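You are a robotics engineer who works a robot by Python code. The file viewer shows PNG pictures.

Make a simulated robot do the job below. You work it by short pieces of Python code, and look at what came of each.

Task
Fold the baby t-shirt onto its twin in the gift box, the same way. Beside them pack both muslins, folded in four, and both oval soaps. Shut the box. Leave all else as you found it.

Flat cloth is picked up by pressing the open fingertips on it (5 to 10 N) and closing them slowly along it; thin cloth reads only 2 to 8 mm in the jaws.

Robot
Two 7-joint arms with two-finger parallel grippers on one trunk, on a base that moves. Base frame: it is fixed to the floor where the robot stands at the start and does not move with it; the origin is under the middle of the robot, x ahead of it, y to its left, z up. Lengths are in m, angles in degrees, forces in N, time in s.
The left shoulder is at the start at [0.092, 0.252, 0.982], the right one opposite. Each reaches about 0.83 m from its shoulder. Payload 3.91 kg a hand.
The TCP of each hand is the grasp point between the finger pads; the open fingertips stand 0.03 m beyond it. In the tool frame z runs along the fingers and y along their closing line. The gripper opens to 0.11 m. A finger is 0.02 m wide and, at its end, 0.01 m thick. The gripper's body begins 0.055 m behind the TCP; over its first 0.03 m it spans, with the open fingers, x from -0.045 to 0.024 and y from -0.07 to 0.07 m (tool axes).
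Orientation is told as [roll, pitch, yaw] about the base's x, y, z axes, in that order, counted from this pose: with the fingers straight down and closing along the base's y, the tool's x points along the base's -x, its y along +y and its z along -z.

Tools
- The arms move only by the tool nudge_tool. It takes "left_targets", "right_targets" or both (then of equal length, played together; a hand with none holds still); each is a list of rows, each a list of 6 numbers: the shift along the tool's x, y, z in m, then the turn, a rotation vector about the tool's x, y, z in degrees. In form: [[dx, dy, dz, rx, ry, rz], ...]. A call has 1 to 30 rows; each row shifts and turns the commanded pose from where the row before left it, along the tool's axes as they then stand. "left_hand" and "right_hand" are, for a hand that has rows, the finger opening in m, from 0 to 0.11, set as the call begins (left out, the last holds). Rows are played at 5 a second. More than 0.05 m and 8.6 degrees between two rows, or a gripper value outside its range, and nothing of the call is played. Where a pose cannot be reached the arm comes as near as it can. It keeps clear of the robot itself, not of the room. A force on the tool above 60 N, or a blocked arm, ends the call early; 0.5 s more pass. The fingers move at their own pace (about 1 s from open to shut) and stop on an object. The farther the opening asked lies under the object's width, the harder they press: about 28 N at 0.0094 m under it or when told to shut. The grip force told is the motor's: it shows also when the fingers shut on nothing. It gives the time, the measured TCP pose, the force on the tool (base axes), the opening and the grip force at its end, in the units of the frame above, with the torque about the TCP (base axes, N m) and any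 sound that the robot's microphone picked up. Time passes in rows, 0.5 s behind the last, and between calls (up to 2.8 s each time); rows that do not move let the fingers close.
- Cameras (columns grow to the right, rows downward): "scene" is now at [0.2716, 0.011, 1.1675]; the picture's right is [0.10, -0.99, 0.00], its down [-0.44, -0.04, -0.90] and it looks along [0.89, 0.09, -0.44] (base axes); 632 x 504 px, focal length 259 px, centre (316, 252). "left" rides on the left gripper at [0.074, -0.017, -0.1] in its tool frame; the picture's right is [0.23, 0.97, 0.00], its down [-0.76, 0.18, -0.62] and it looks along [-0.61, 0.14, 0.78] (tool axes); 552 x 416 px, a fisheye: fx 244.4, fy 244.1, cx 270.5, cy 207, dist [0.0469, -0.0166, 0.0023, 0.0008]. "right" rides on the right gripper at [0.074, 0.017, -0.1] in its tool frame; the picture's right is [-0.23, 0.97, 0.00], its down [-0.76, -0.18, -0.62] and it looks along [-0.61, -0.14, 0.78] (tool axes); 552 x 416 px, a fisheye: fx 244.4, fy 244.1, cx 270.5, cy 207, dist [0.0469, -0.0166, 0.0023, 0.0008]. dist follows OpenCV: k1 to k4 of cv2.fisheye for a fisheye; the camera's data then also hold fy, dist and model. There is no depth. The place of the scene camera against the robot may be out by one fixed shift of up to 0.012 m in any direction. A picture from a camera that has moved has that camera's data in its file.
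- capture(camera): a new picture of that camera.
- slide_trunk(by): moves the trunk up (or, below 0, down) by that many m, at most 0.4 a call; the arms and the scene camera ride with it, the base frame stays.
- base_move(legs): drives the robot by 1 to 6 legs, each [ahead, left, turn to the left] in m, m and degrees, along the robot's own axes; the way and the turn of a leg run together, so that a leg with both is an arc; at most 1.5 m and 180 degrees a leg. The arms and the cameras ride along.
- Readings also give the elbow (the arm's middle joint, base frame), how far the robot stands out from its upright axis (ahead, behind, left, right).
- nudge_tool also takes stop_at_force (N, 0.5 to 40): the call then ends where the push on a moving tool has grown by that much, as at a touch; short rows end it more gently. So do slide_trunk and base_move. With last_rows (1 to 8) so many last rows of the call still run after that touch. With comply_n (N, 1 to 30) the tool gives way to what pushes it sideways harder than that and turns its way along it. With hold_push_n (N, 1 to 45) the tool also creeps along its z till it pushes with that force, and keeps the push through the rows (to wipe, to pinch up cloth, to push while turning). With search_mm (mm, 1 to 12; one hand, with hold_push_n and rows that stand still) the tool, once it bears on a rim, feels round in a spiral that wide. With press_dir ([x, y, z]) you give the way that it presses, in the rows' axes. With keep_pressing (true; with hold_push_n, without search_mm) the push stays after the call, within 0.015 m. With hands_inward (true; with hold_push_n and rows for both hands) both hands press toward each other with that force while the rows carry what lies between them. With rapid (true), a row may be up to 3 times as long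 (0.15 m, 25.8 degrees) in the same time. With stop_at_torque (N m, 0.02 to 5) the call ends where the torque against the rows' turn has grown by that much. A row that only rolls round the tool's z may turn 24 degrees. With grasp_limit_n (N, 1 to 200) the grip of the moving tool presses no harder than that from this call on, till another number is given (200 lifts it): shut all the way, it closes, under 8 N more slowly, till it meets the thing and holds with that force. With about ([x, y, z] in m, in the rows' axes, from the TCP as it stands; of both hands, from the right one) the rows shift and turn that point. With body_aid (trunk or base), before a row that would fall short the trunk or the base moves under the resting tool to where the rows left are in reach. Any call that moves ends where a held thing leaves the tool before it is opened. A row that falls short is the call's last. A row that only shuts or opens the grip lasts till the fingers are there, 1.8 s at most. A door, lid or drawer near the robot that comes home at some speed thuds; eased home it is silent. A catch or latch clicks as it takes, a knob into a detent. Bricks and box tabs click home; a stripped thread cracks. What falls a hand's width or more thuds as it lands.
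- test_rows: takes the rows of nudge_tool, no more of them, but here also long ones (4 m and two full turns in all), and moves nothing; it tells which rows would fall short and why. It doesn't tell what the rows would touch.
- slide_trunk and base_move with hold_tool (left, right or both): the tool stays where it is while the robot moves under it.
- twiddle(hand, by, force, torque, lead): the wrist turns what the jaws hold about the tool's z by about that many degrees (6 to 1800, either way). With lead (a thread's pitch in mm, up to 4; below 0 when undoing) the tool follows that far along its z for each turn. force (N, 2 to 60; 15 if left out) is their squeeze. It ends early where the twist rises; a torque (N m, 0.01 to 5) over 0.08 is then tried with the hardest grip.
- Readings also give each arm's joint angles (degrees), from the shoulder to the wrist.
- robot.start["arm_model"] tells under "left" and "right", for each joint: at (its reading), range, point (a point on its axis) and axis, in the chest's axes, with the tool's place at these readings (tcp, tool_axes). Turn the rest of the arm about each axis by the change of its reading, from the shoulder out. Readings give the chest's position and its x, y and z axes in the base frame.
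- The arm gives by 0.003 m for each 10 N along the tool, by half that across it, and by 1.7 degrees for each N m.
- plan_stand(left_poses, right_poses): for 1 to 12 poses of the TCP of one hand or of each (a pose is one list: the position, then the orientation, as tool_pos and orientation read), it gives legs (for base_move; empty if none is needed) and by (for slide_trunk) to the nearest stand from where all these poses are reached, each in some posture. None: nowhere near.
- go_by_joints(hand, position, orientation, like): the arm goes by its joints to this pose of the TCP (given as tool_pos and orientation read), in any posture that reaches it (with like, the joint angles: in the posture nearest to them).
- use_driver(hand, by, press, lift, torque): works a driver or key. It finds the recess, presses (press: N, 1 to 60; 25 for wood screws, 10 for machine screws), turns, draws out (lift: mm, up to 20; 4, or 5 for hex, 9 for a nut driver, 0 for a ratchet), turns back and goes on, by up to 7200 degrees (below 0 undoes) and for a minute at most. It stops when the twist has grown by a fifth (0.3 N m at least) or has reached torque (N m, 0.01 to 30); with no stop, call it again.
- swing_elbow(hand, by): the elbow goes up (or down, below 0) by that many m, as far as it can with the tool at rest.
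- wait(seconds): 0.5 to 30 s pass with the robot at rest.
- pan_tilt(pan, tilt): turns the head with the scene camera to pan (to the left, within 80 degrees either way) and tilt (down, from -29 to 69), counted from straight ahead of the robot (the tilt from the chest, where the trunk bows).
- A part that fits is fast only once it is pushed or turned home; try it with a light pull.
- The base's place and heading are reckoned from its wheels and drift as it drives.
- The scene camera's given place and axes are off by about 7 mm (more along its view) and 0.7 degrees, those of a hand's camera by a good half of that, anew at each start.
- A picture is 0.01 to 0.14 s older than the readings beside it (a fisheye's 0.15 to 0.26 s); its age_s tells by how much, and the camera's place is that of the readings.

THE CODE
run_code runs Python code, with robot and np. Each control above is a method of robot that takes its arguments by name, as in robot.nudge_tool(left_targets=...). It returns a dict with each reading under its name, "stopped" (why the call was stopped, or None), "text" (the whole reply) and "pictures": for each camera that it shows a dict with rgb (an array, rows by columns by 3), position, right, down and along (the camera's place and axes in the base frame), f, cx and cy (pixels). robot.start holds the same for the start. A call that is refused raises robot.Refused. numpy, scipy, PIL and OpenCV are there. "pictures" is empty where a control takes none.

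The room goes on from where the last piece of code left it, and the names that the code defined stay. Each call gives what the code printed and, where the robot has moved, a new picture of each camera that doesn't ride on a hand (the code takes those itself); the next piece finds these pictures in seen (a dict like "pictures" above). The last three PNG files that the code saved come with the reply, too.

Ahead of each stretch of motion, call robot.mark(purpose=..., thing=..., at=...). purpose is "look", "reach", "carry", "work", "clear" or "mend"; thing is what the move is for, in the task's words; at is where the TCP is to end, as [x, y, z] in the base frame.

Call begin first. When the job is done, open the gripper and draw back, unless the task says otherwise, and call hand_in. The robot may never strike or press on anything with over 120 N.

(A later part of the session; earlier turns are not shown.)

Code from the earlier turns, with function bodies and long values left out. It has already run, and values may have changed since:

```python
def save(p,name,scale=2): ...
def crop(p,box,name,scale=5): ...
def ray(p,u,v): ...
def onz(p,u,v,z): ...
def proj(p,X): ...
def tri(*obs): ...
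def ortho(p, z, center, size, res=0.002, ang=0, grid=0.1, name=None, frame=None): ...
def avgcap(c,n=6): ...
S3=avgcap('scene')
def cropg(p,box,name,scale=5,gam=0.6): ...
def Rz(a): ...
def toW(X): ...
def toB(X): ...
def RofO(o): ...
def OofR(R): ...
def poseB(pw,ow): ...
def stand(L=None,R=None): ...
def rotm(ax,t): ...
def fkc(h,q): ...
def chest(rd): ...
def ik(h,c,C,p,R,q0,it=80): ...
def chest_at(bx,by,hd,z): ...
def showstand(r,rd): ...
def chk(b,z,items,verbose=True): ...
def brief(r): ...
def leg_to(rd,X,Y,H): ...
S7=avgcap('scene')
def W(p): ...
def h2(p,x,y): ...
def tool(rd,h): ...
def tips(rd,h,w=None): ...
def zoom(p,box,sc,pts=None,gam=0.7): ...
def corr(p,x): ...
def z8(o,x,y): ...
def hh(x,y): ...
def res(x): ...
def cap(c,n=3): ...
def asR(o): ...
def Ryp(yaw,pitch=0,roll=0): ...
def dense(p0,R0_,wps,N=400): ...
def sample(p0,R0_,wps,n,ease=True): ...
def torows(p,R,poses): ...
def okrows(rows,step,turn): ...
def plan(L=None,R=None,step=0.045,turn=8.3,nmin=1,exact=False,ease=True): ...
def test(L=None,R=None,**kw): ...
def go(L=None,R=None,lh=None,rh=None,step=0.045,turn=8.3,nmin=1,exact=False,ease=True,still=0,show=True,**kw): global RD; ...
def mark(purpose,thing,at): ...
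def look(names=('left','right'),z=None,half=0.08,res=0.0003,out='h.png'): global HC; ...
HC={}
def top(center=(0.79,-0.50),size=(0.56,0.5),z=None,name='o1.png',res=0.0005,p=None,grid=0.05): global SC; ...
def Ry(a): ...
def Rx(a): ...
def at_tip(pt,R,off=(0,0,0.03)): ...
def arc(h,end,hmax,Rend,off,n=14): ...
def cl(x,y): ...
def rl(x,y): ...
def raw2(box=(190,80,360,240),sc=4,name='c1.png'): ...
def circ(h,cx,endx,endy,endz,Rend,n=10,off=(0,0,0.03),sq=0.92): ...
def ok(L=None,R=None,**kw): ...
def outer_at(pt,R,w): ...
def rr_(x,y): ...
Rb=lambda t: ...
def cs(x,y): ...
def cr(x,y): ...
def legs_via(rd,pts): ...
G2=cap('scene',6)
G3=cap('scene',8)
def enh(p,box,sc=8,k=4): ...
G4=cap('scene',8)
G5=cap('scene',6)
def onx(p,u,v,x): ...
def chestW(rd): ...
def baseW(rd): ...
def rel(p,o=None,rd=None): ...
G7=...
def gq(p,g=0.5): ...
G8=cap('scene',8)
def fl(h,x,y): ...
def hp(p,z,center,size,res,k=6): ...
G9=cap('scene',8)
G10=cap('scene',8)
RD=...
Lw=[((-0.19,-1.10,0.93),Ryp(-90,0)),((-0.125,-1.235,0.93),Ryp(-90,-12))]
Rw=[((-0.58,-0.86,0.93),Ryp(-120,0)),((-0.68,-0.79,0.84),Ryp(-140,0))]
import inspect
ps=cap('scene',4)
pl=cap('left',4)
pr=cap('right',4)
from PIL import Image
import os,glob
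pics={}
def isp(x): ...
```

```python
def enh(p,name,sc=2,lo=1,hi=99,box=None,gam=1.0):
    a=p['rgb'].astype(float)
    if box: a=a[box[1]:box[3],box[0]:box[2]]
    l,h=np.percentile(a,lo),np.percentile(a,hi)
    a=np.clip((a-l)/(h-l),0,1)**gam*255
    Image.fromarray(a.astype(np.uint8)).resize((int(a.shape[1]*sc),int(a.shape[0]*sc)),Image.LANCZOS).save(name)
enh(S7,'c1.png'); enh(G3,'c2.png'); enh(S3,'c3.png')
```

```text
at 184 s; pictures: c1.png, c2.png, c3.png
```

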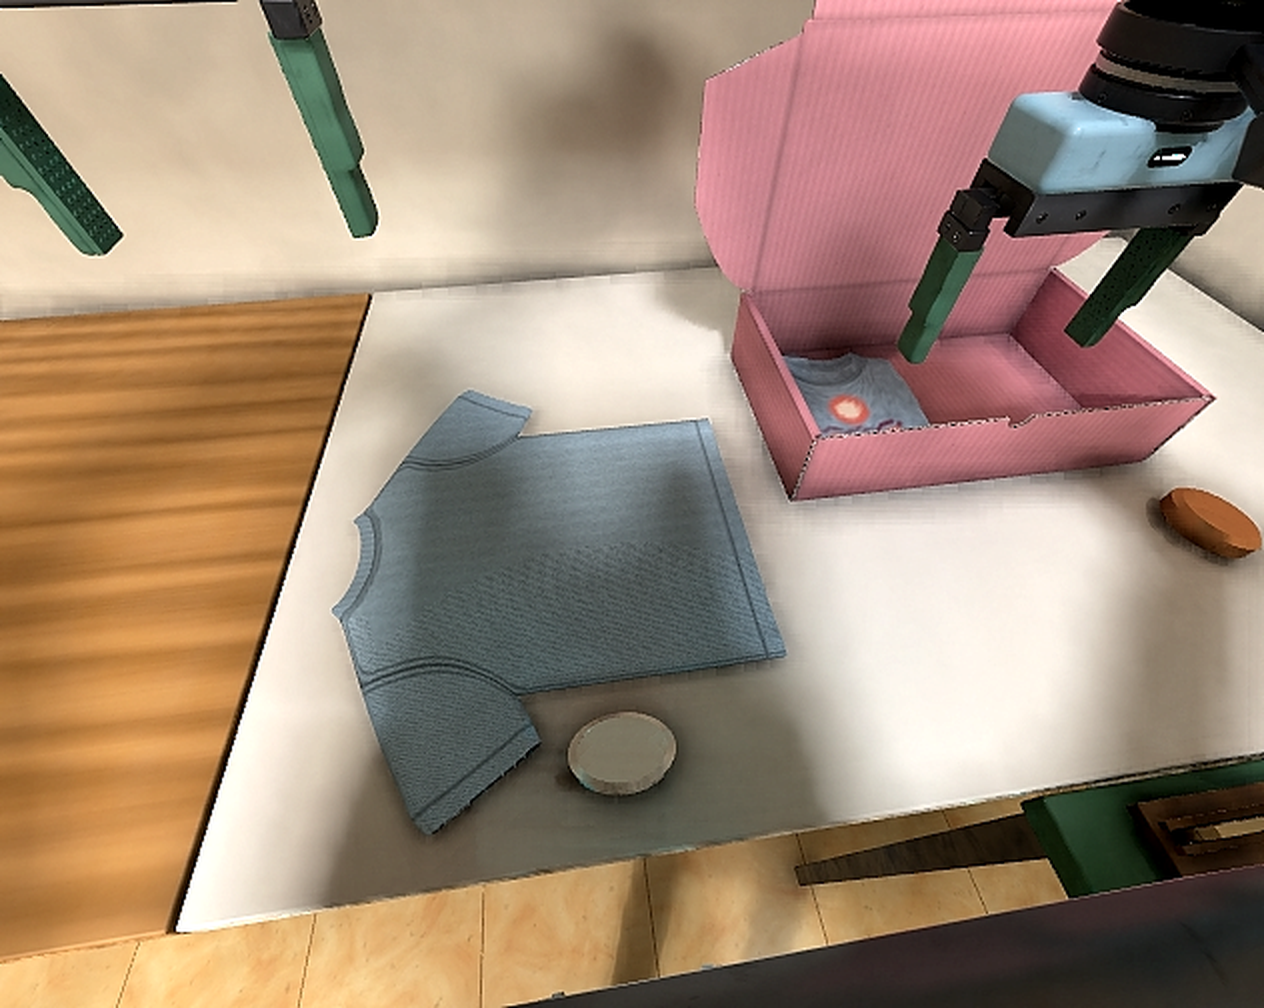

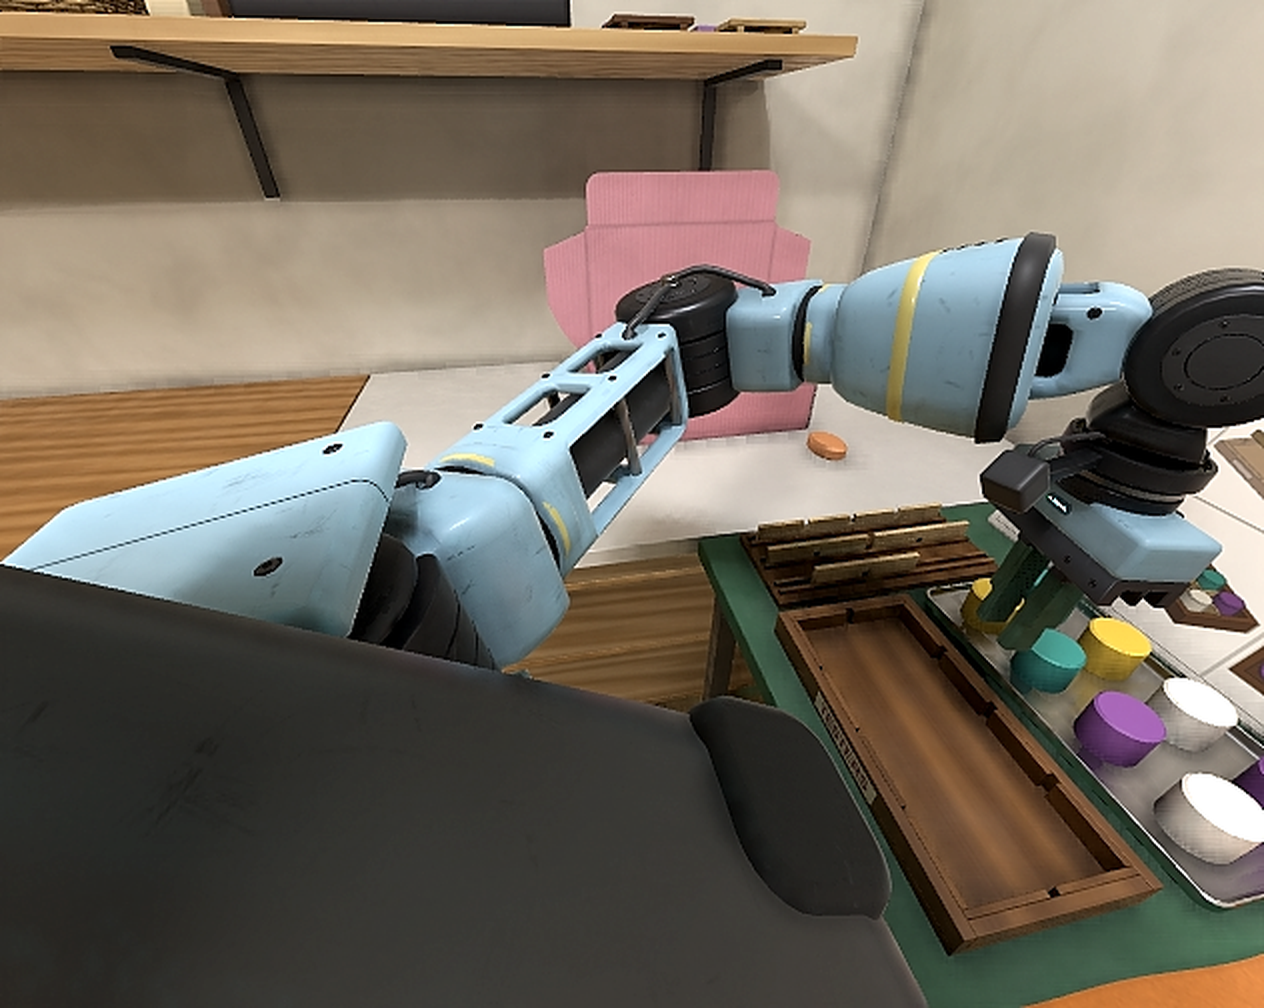

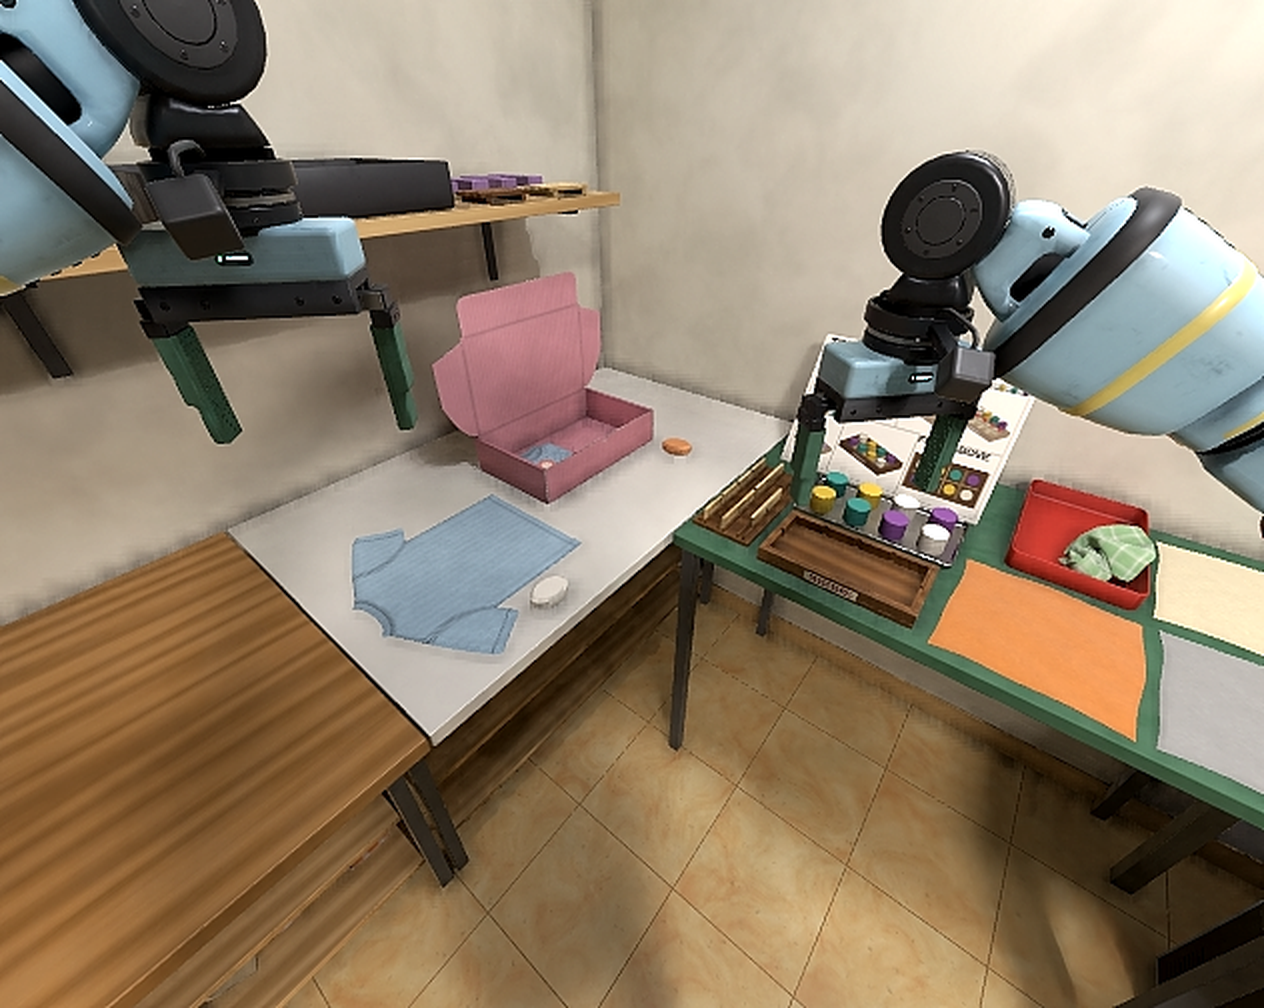

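```python
enh(G4,'c1.png'); enh(G8,'c2.png',gam=0.7); enh(G9,'c3.png',gam=0.6)
```

```text
at 184 s; pictures: c1.png, c2.png, c3.png
```

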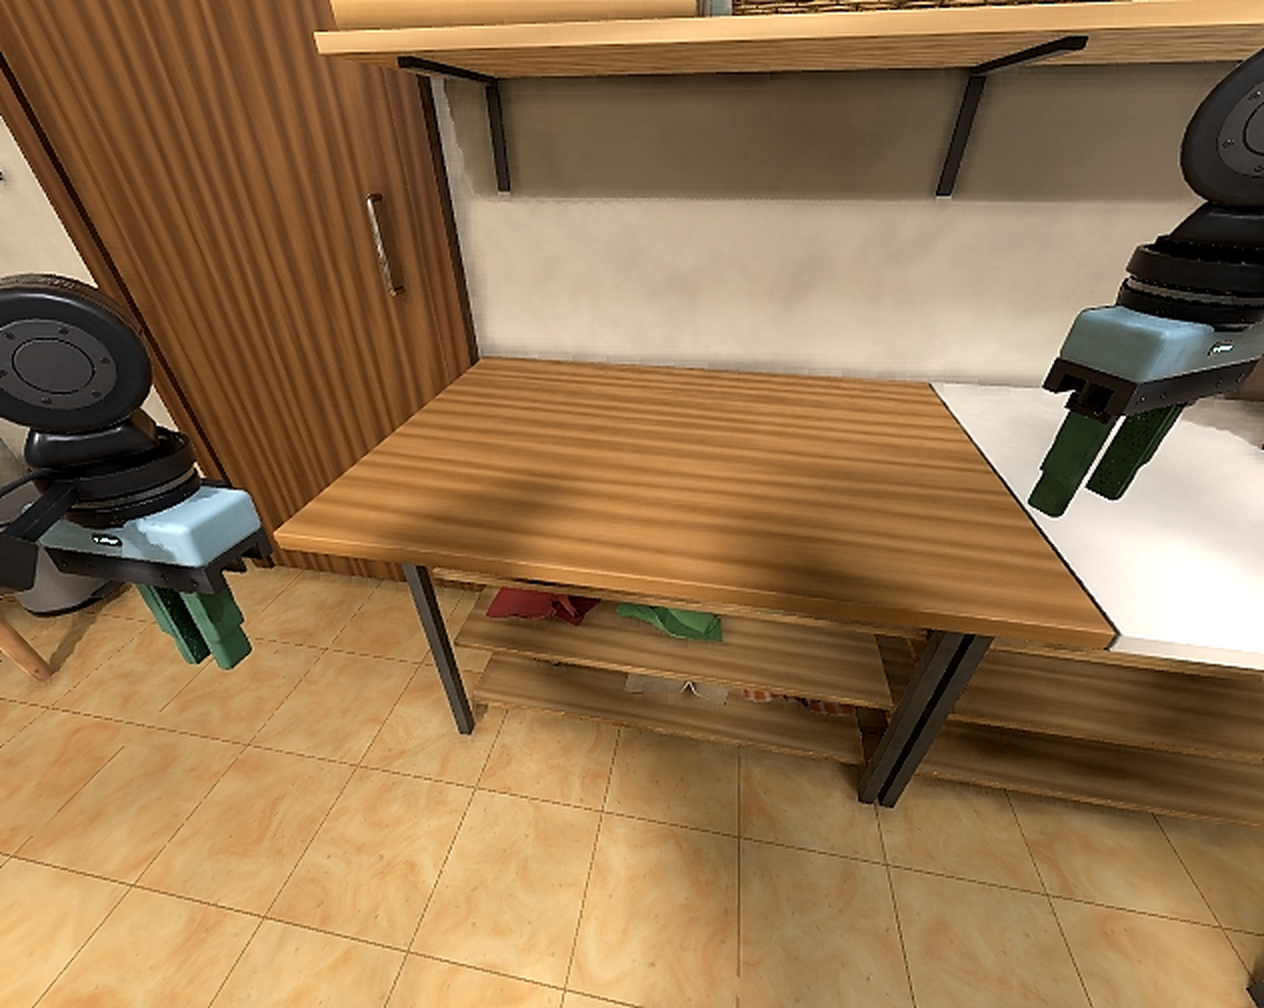

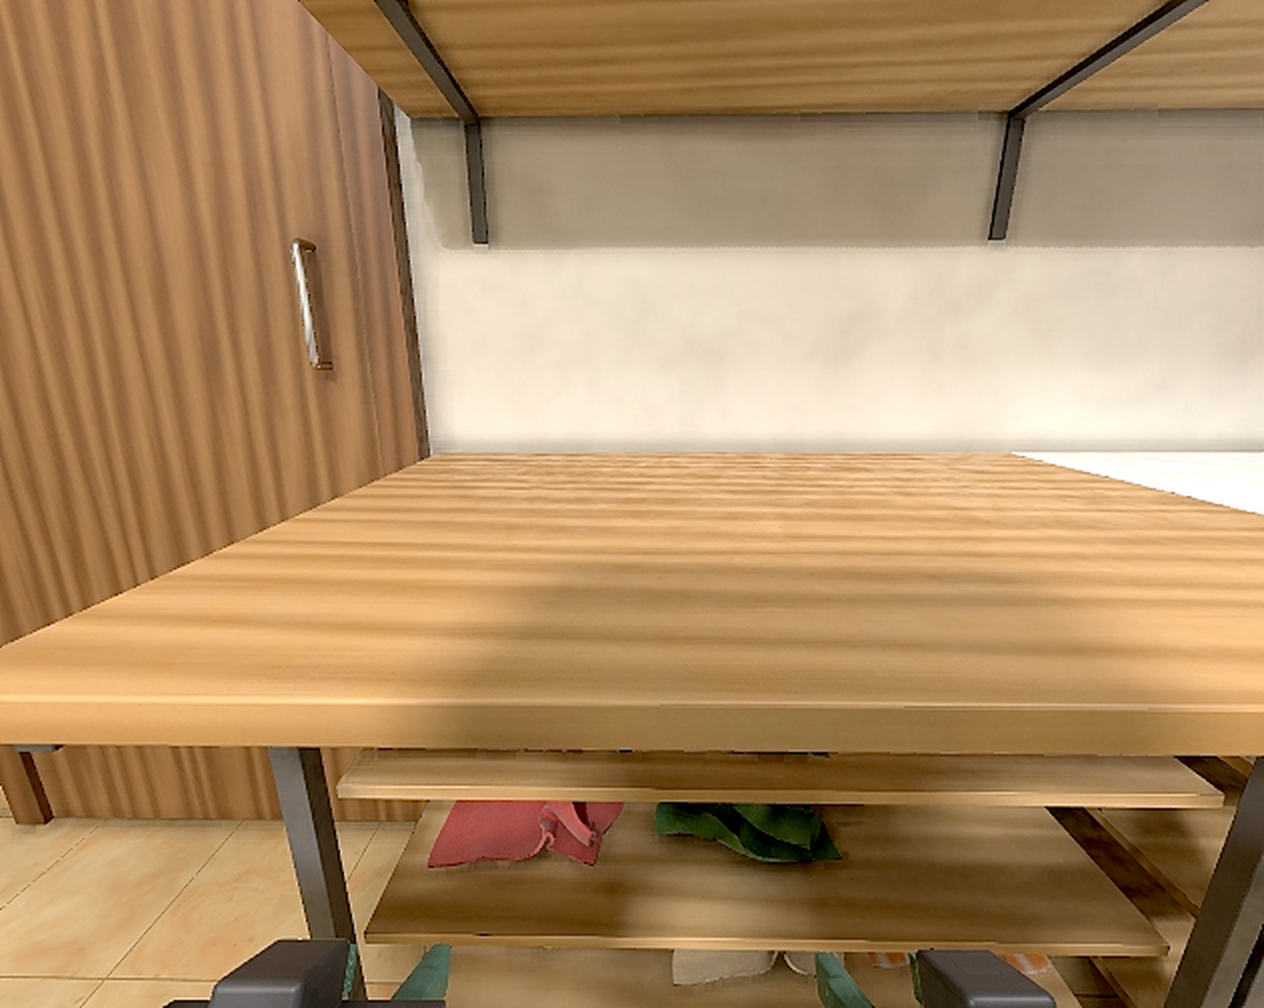

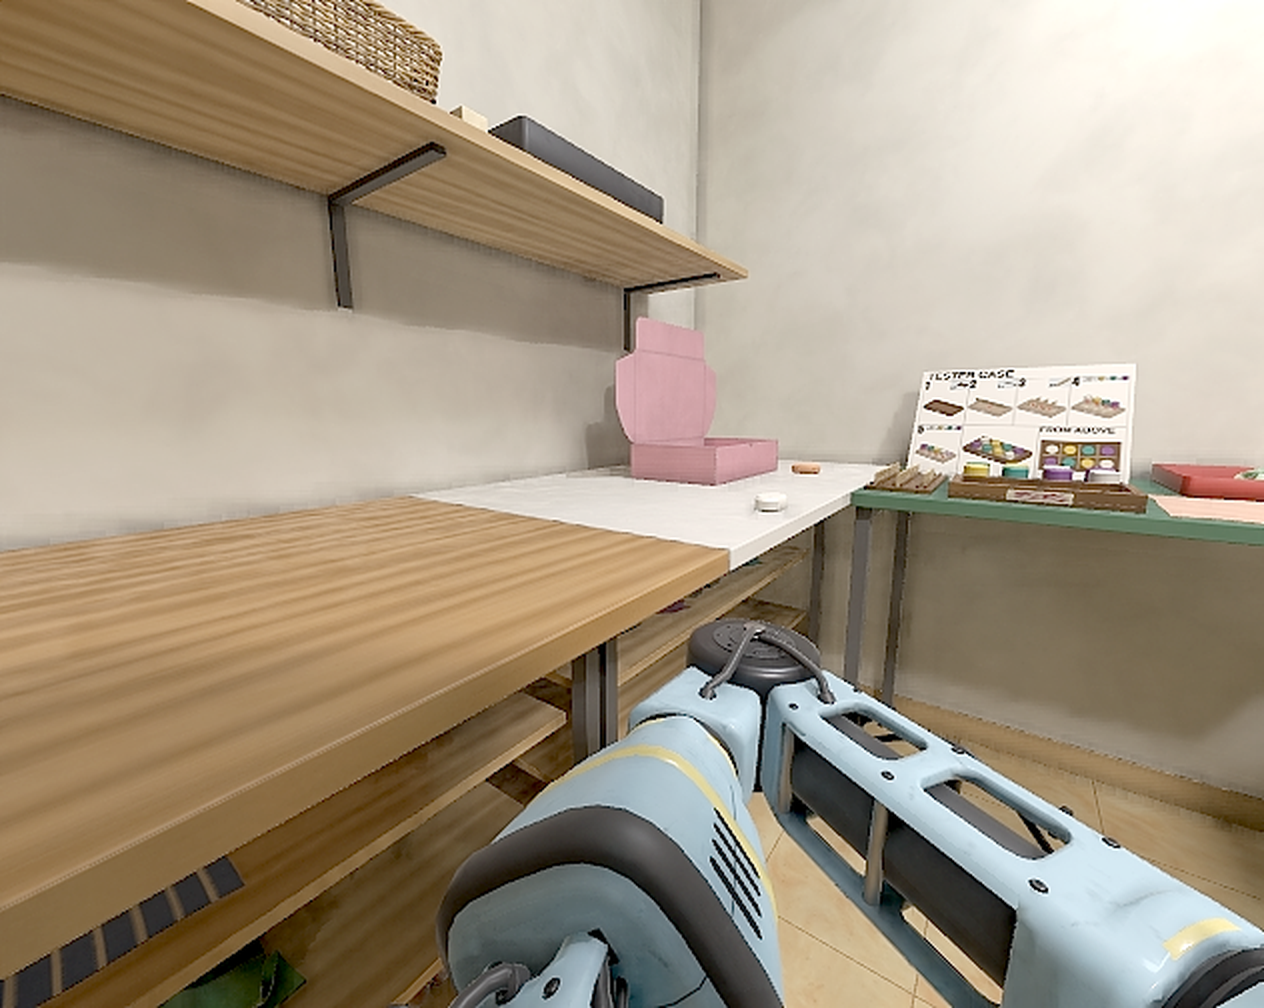

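```python
enh(G10,'c1.png'); enh(G5,'c2.png',gam=0.8); enh(G2,'c3.png',gam=0.8)
```

```text
at 184 s; pictures: c1.png, c2.png, c3.png
```

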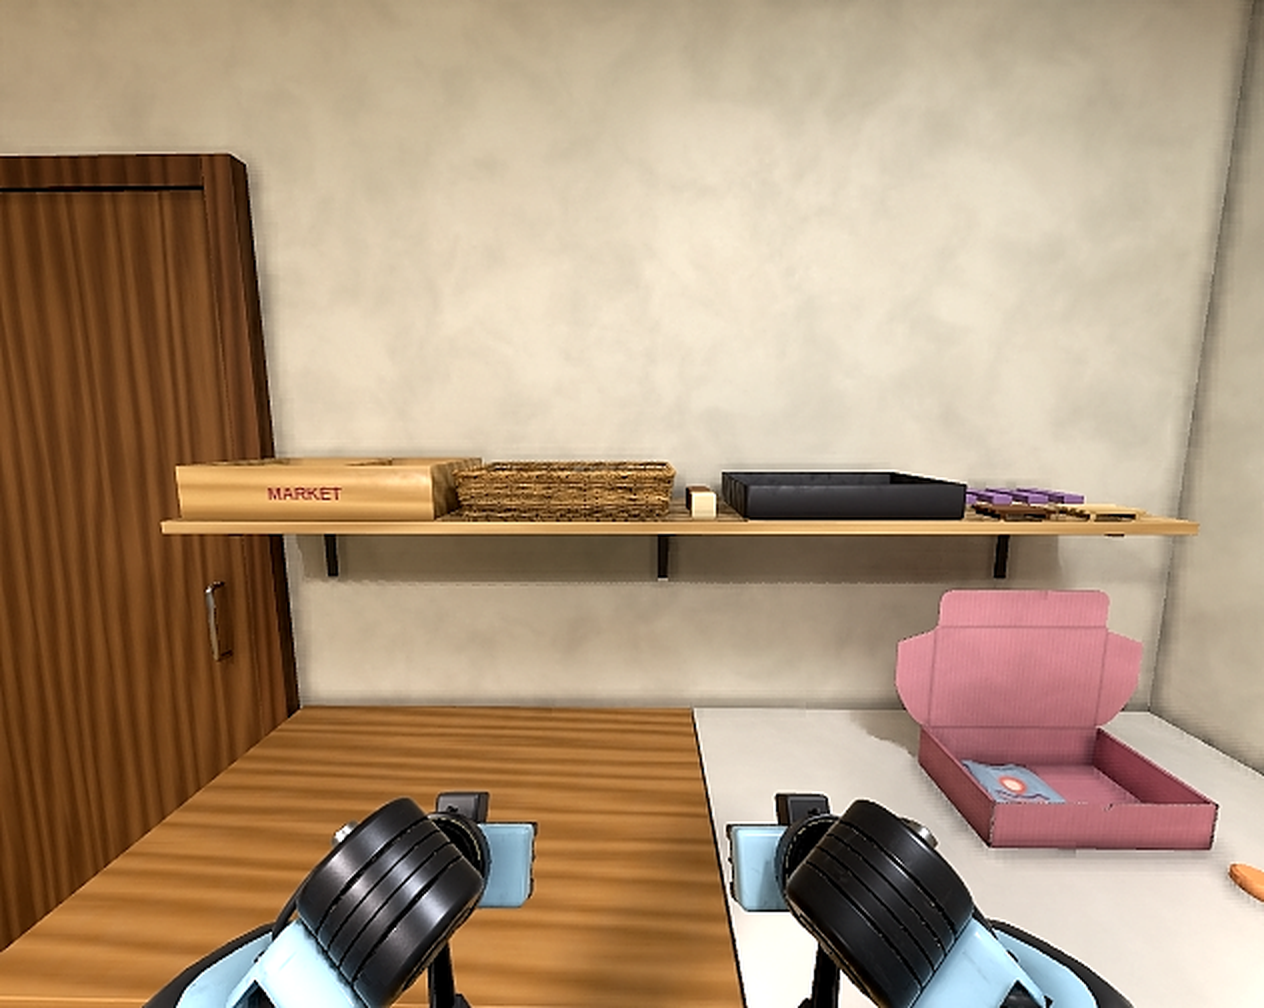

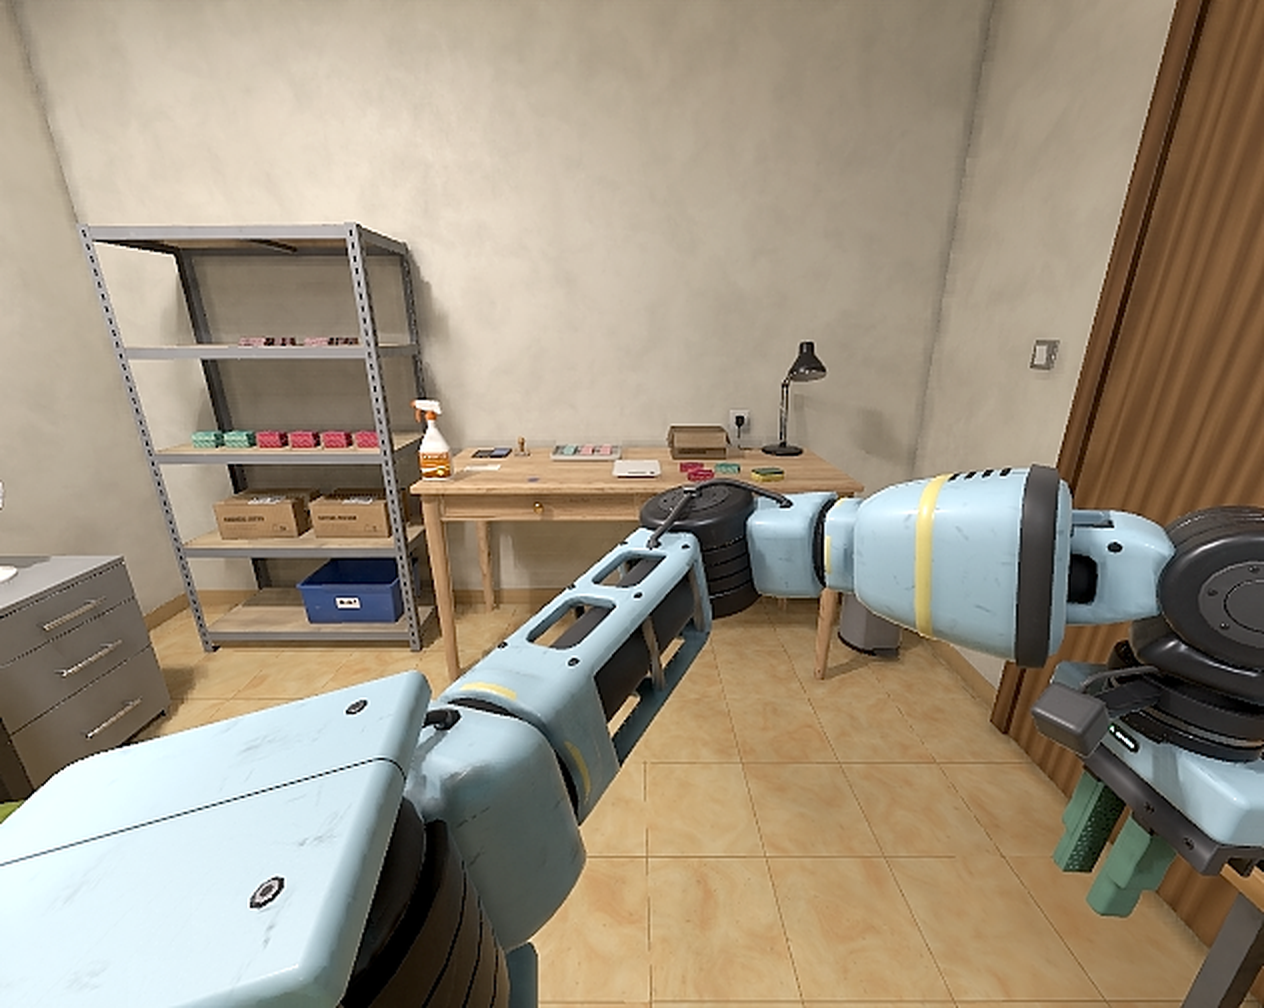

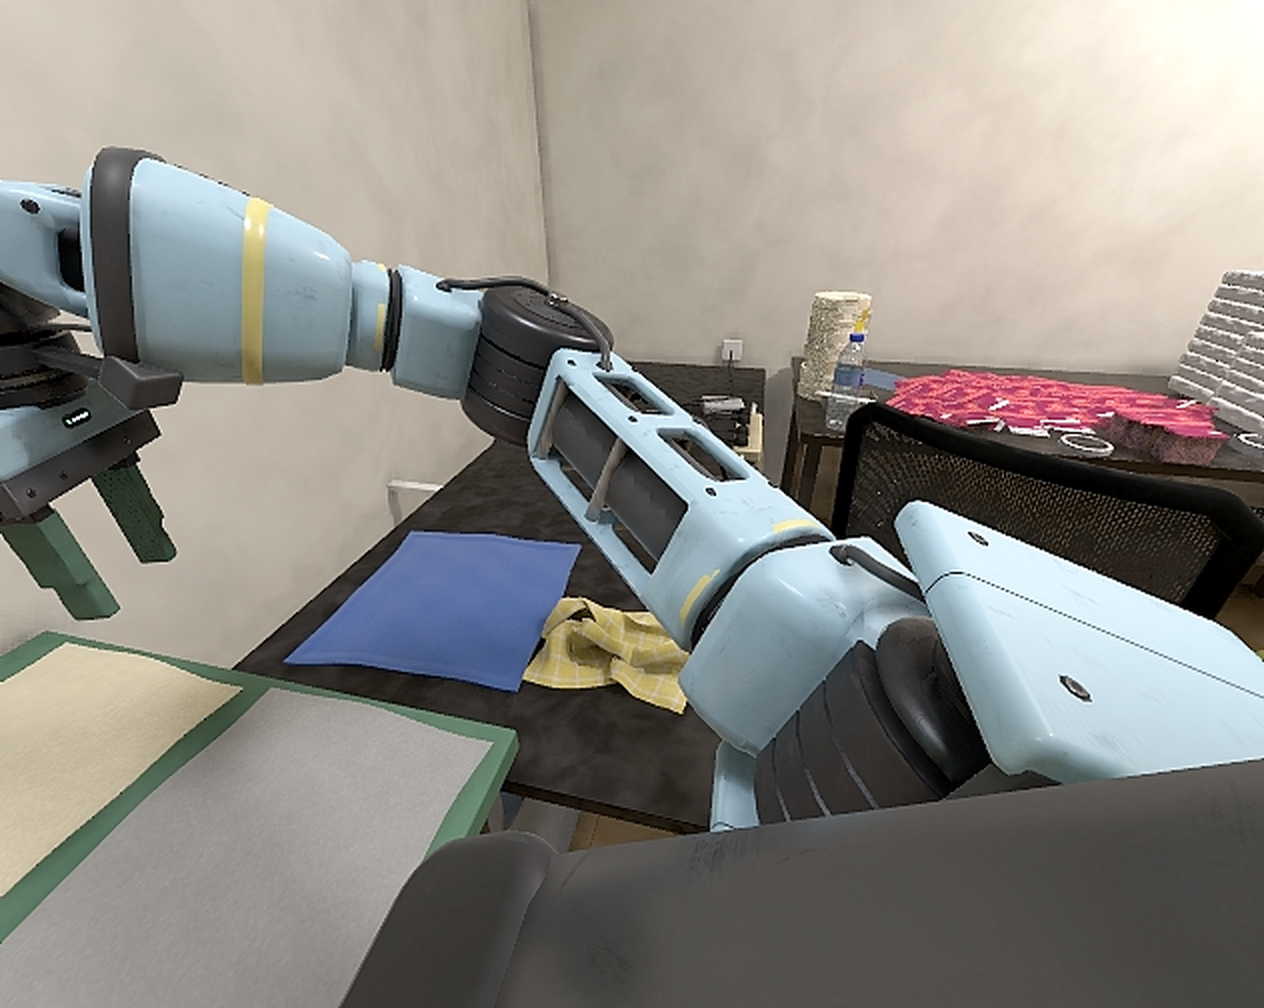

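```python
enh(G7,'c1.png',gam=0.6); enh(G7,'c2.png',sc=5,box=(330,290,600,420),gam=0.6); enh(G7,'c3.png',sc=5,box=(30,290,300,480),gam=0.6)
import time
```

```text
at 184 s; pictures: c1.png, c2.png, c3.png
```

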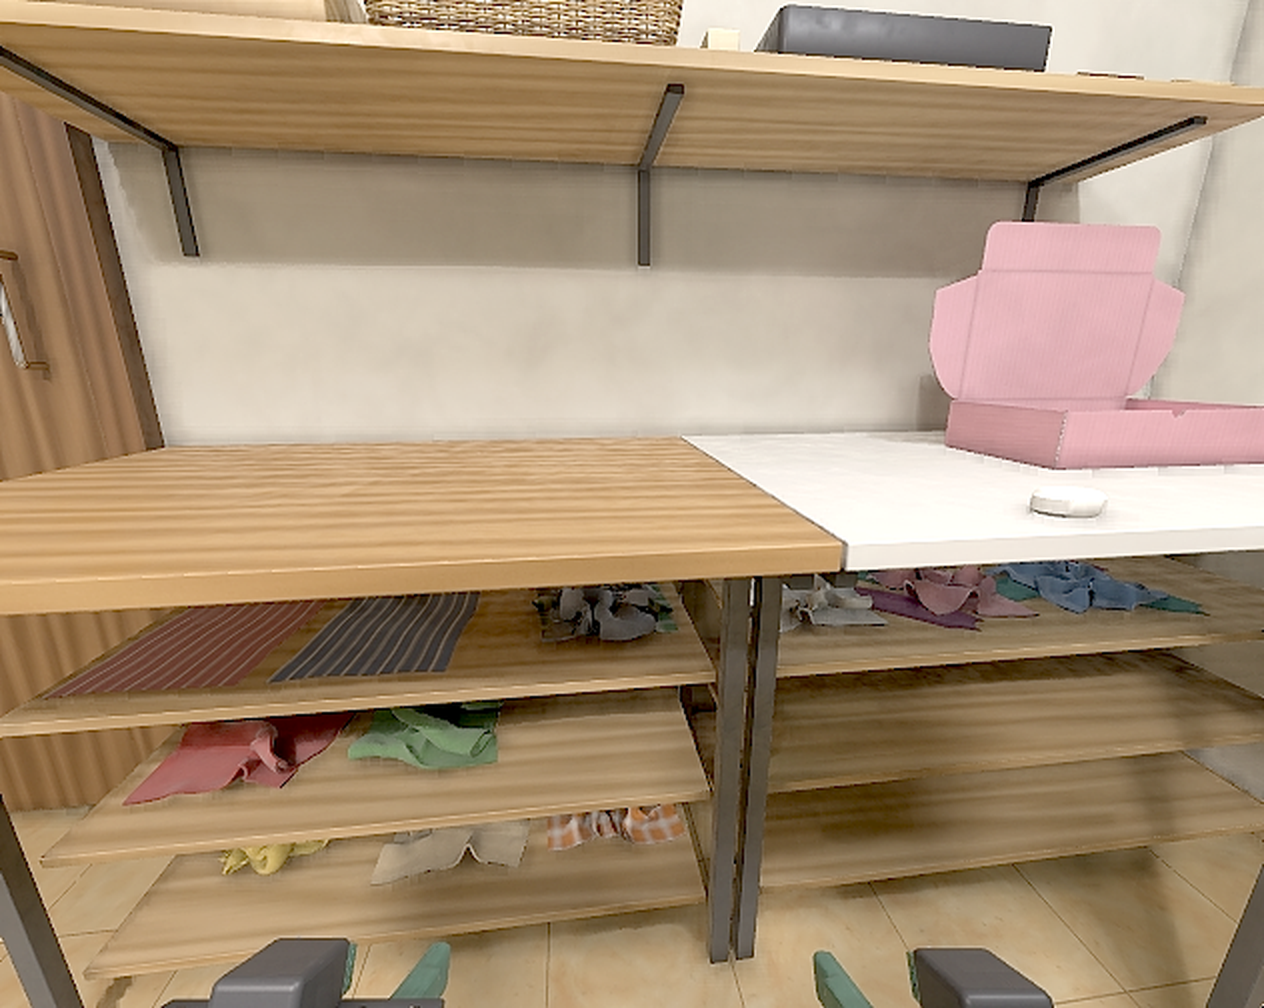

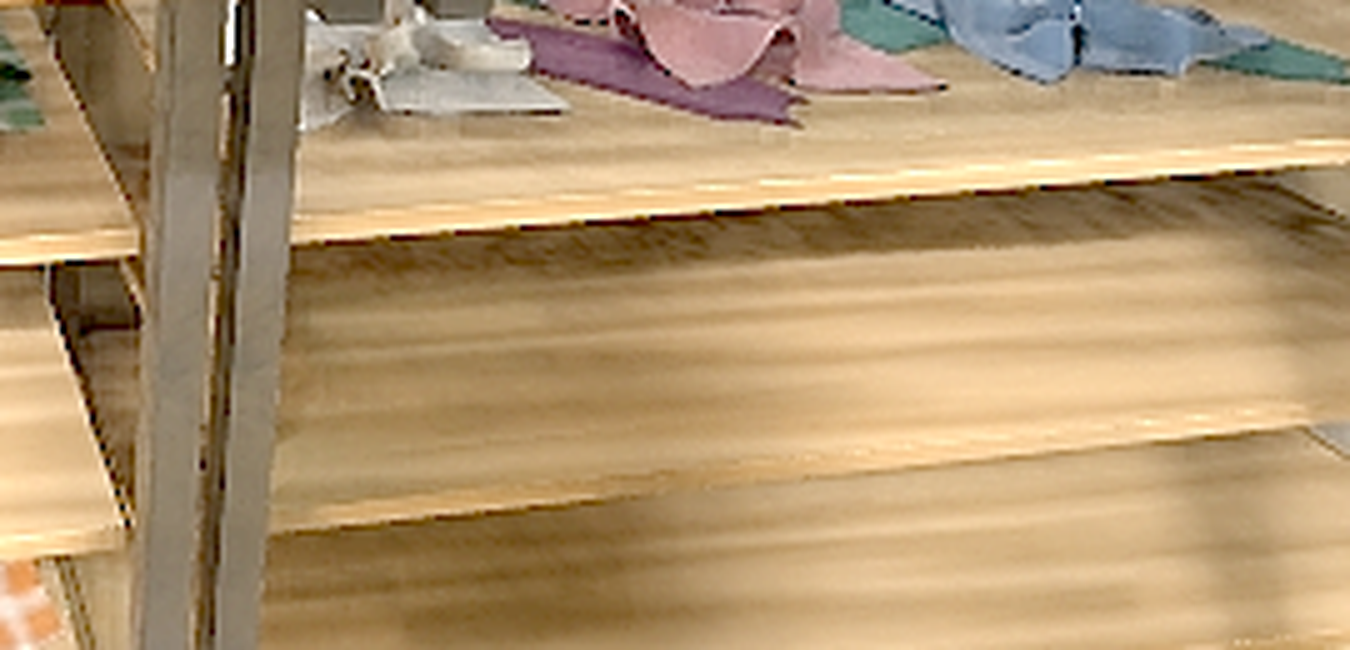

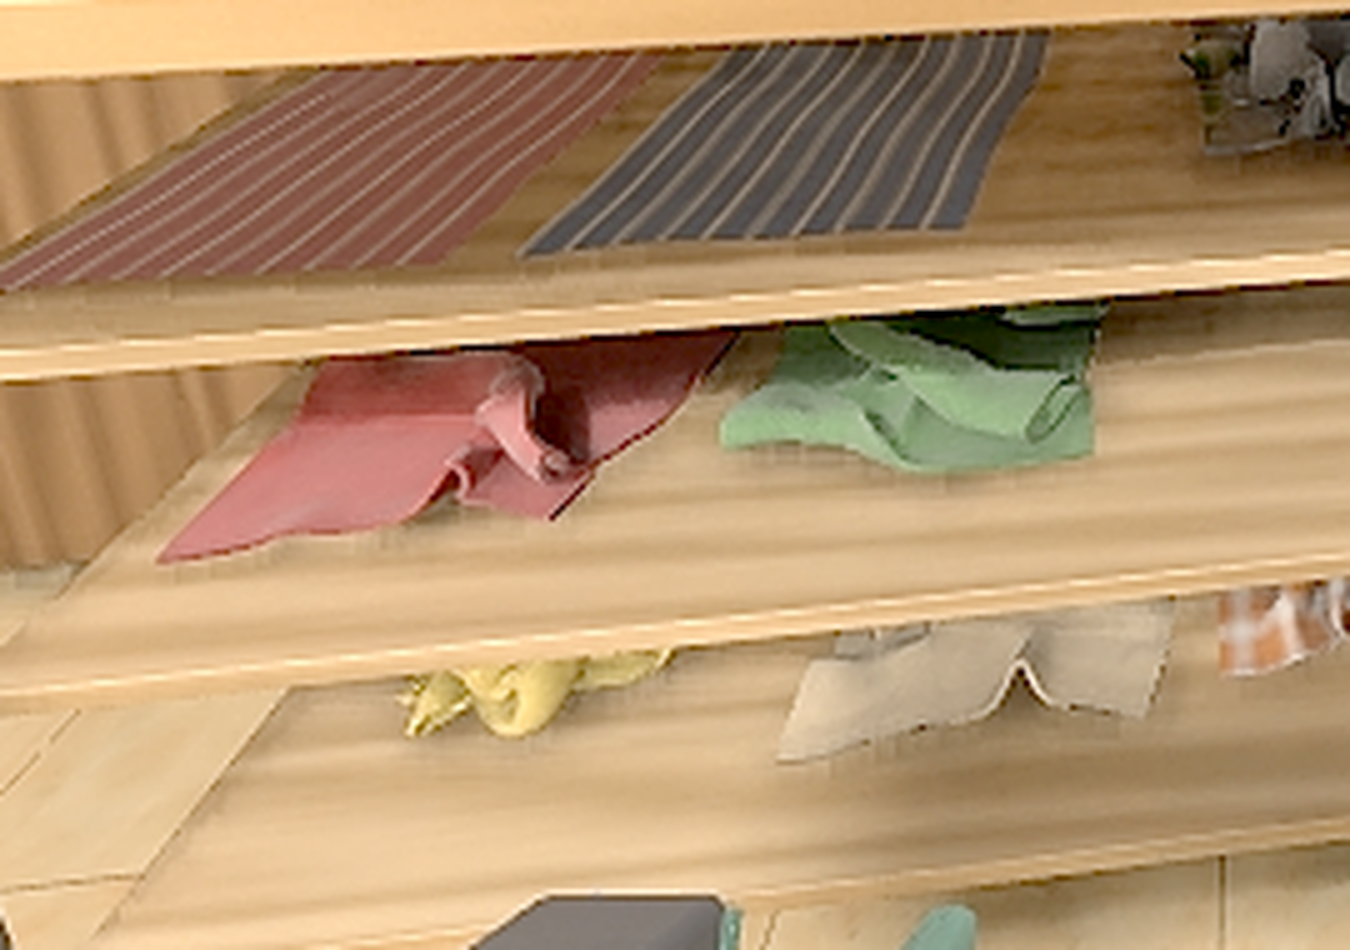

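```python
L=[(np.array([-0.21,-1.06,0.95]),Ryp(-90,-12)),(np.array([-0.135,-1.19,0.955]),Ryp(-90,-28))]
R=[(np.array([-0.55,-0.86,0.93]),Ryp(-95,-3)),(np.array([-0.63,-0.77,0.84]),Ryp(-100,0))]
if ok(L,R):
    mark('look','muslins',[-0.135,-1.19,0.955])
    RD=go(L,R,lh=0.06,rh=0.06)
    HC['left']=cap('left',6);HC['right']=cap('right',6)
    save(HC['left'],'l.png');save(HC['right'],'r.png')
```

```text
l W[-0.1355 -1.1903  0.9553] o[ -0.4 -28.  -89.7] F[ 0.8  0.3 -0.2] w 0.0599 f 0.2
r W[-0.6291 -0.7694  0.8396] o[  -0.3   -0.3 -100.4] F[ 0.5  0.4 -0.2] w 0.0597 f 0.1
t 186.8 base W[-0.1781 -0.4574] -89.3 chest z 1.043 stopped: None
left joints allow a turn about the tool's z of: [220.0, -130.0]
right joints allow a turn about the tool's z of: [130.0, -210.0]
at 187 s; pictures: scene, l.png, r.png
```

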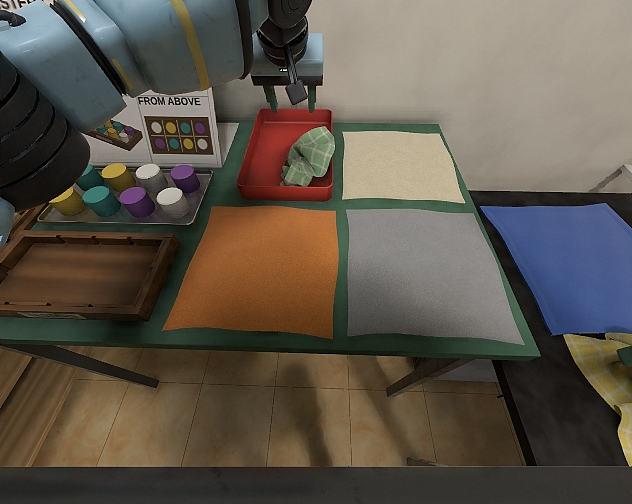

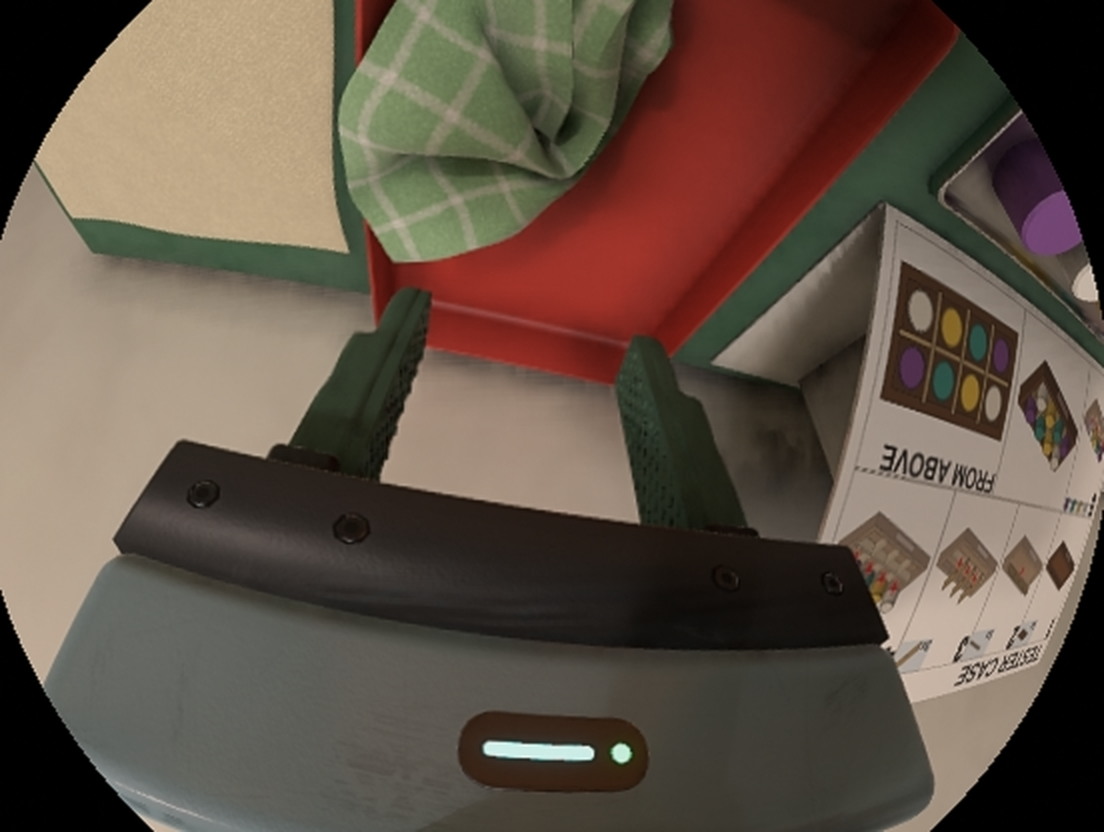

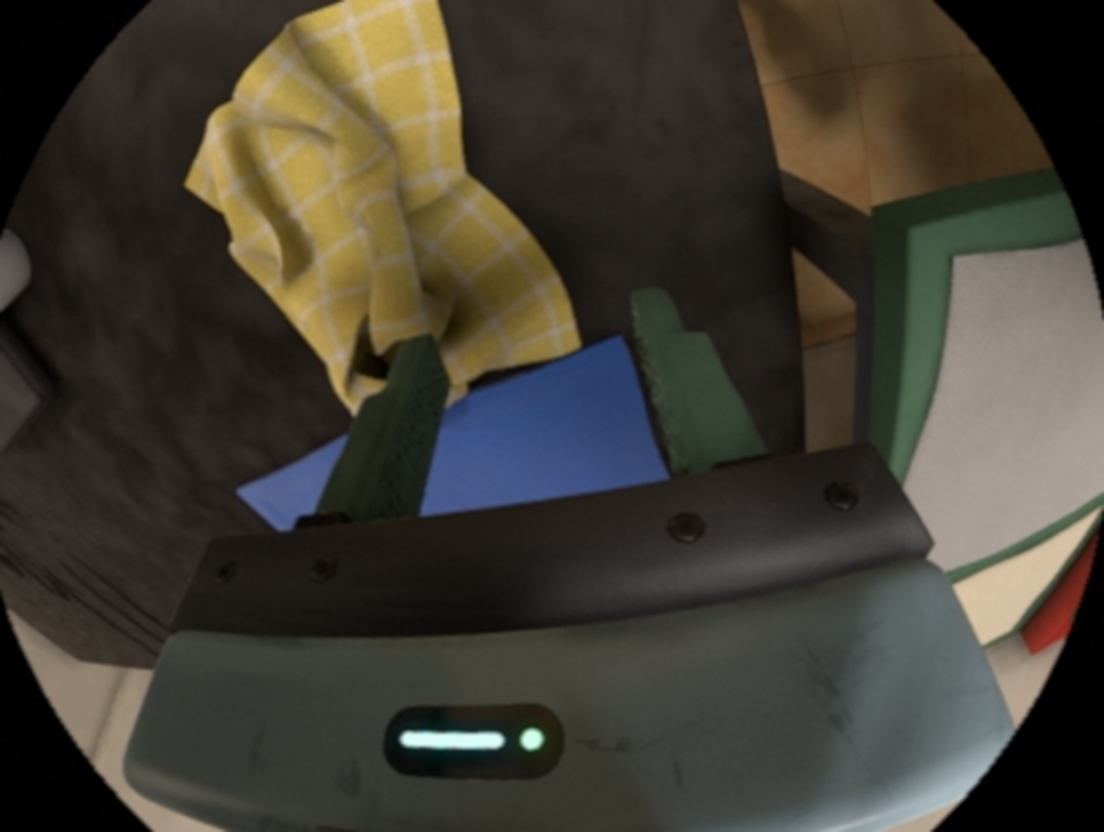

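```python
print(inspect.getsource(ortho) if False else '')
SC=cap('scene',4)
pr=HC['right']; pl=HC['left']
# desk height by triangulating the blue cloth's near corner and the yellow cloth's corner
print(tri((pr,*hh(621,336)),(SC,553,334)))
print(tri((pr,*hh(581,348)),(SC,564,335)))
ortho(pr,0.712,(-0.66,-0.72),(0.36,0.36),res=0.0004,grid=0.05,name='o1.png')
ortho(pl,0.84,(-0.13,-1.17),(0.3,0.3),res=0.0004,grid=0.05,name='o2.png')
zoom(pl,(150,0,350,150),6,gam=0.8)
```

```text
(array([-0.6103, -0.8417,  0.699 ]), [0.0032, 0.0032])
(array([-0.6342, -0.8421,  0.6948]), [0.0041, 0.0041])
at 187 s; pictures: o1.png, o2.png
```

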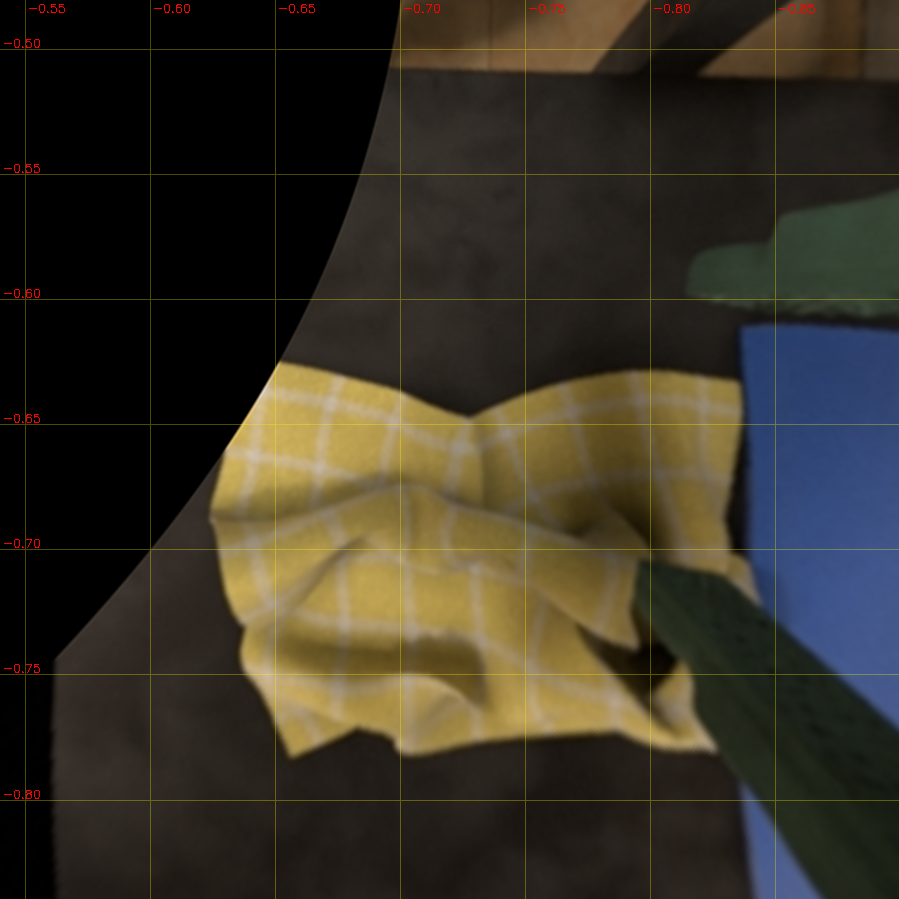

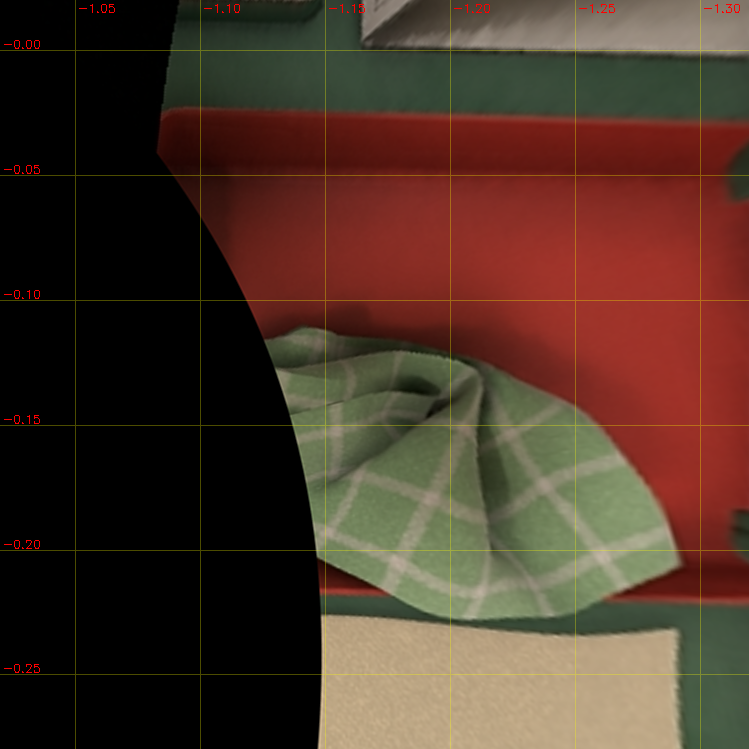

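```python
L=[(np.array([-0.22,-1.12,0.95]),Ryp(-90,-12)),(np.array([-0.29,-1.025,0.88]),Ryp(-90,0)),(np.array([-0.29,-1.025,0.848]),Ryp(-90,0))]
R=[(np.array([-0.67,-0.76,0.83]),Ryp(-96,0)),(np.array([-0.692,-0.755,0.80]),Ryp(-92,0)),(np.array([-0.692,-0.755,0.775]),Ryp(-92,0))]
if ok(L,R):
    mark('reach','muslins',[-0.692,-0.755,0.775])
    RD=go(L,R,lh=0.025,rh=0.05)
    HC['left']=cap('left',4);HC['right']=cap('right',4)
    A0=dict(HC); A0['scene']=cap('scene',4)
    save(HC['left'],'l.png');save(HC['right'],'r.png')
```

```text
left hand would fall short: row 8 (row 8: the arm would meet the robot's body; short by 0.019 m and 2.0 degrees; another posture of the arm reaches the last pose; with body_aid the robot looks for a place from which the rows are in reach)
at 187 s; pictures: scene
```

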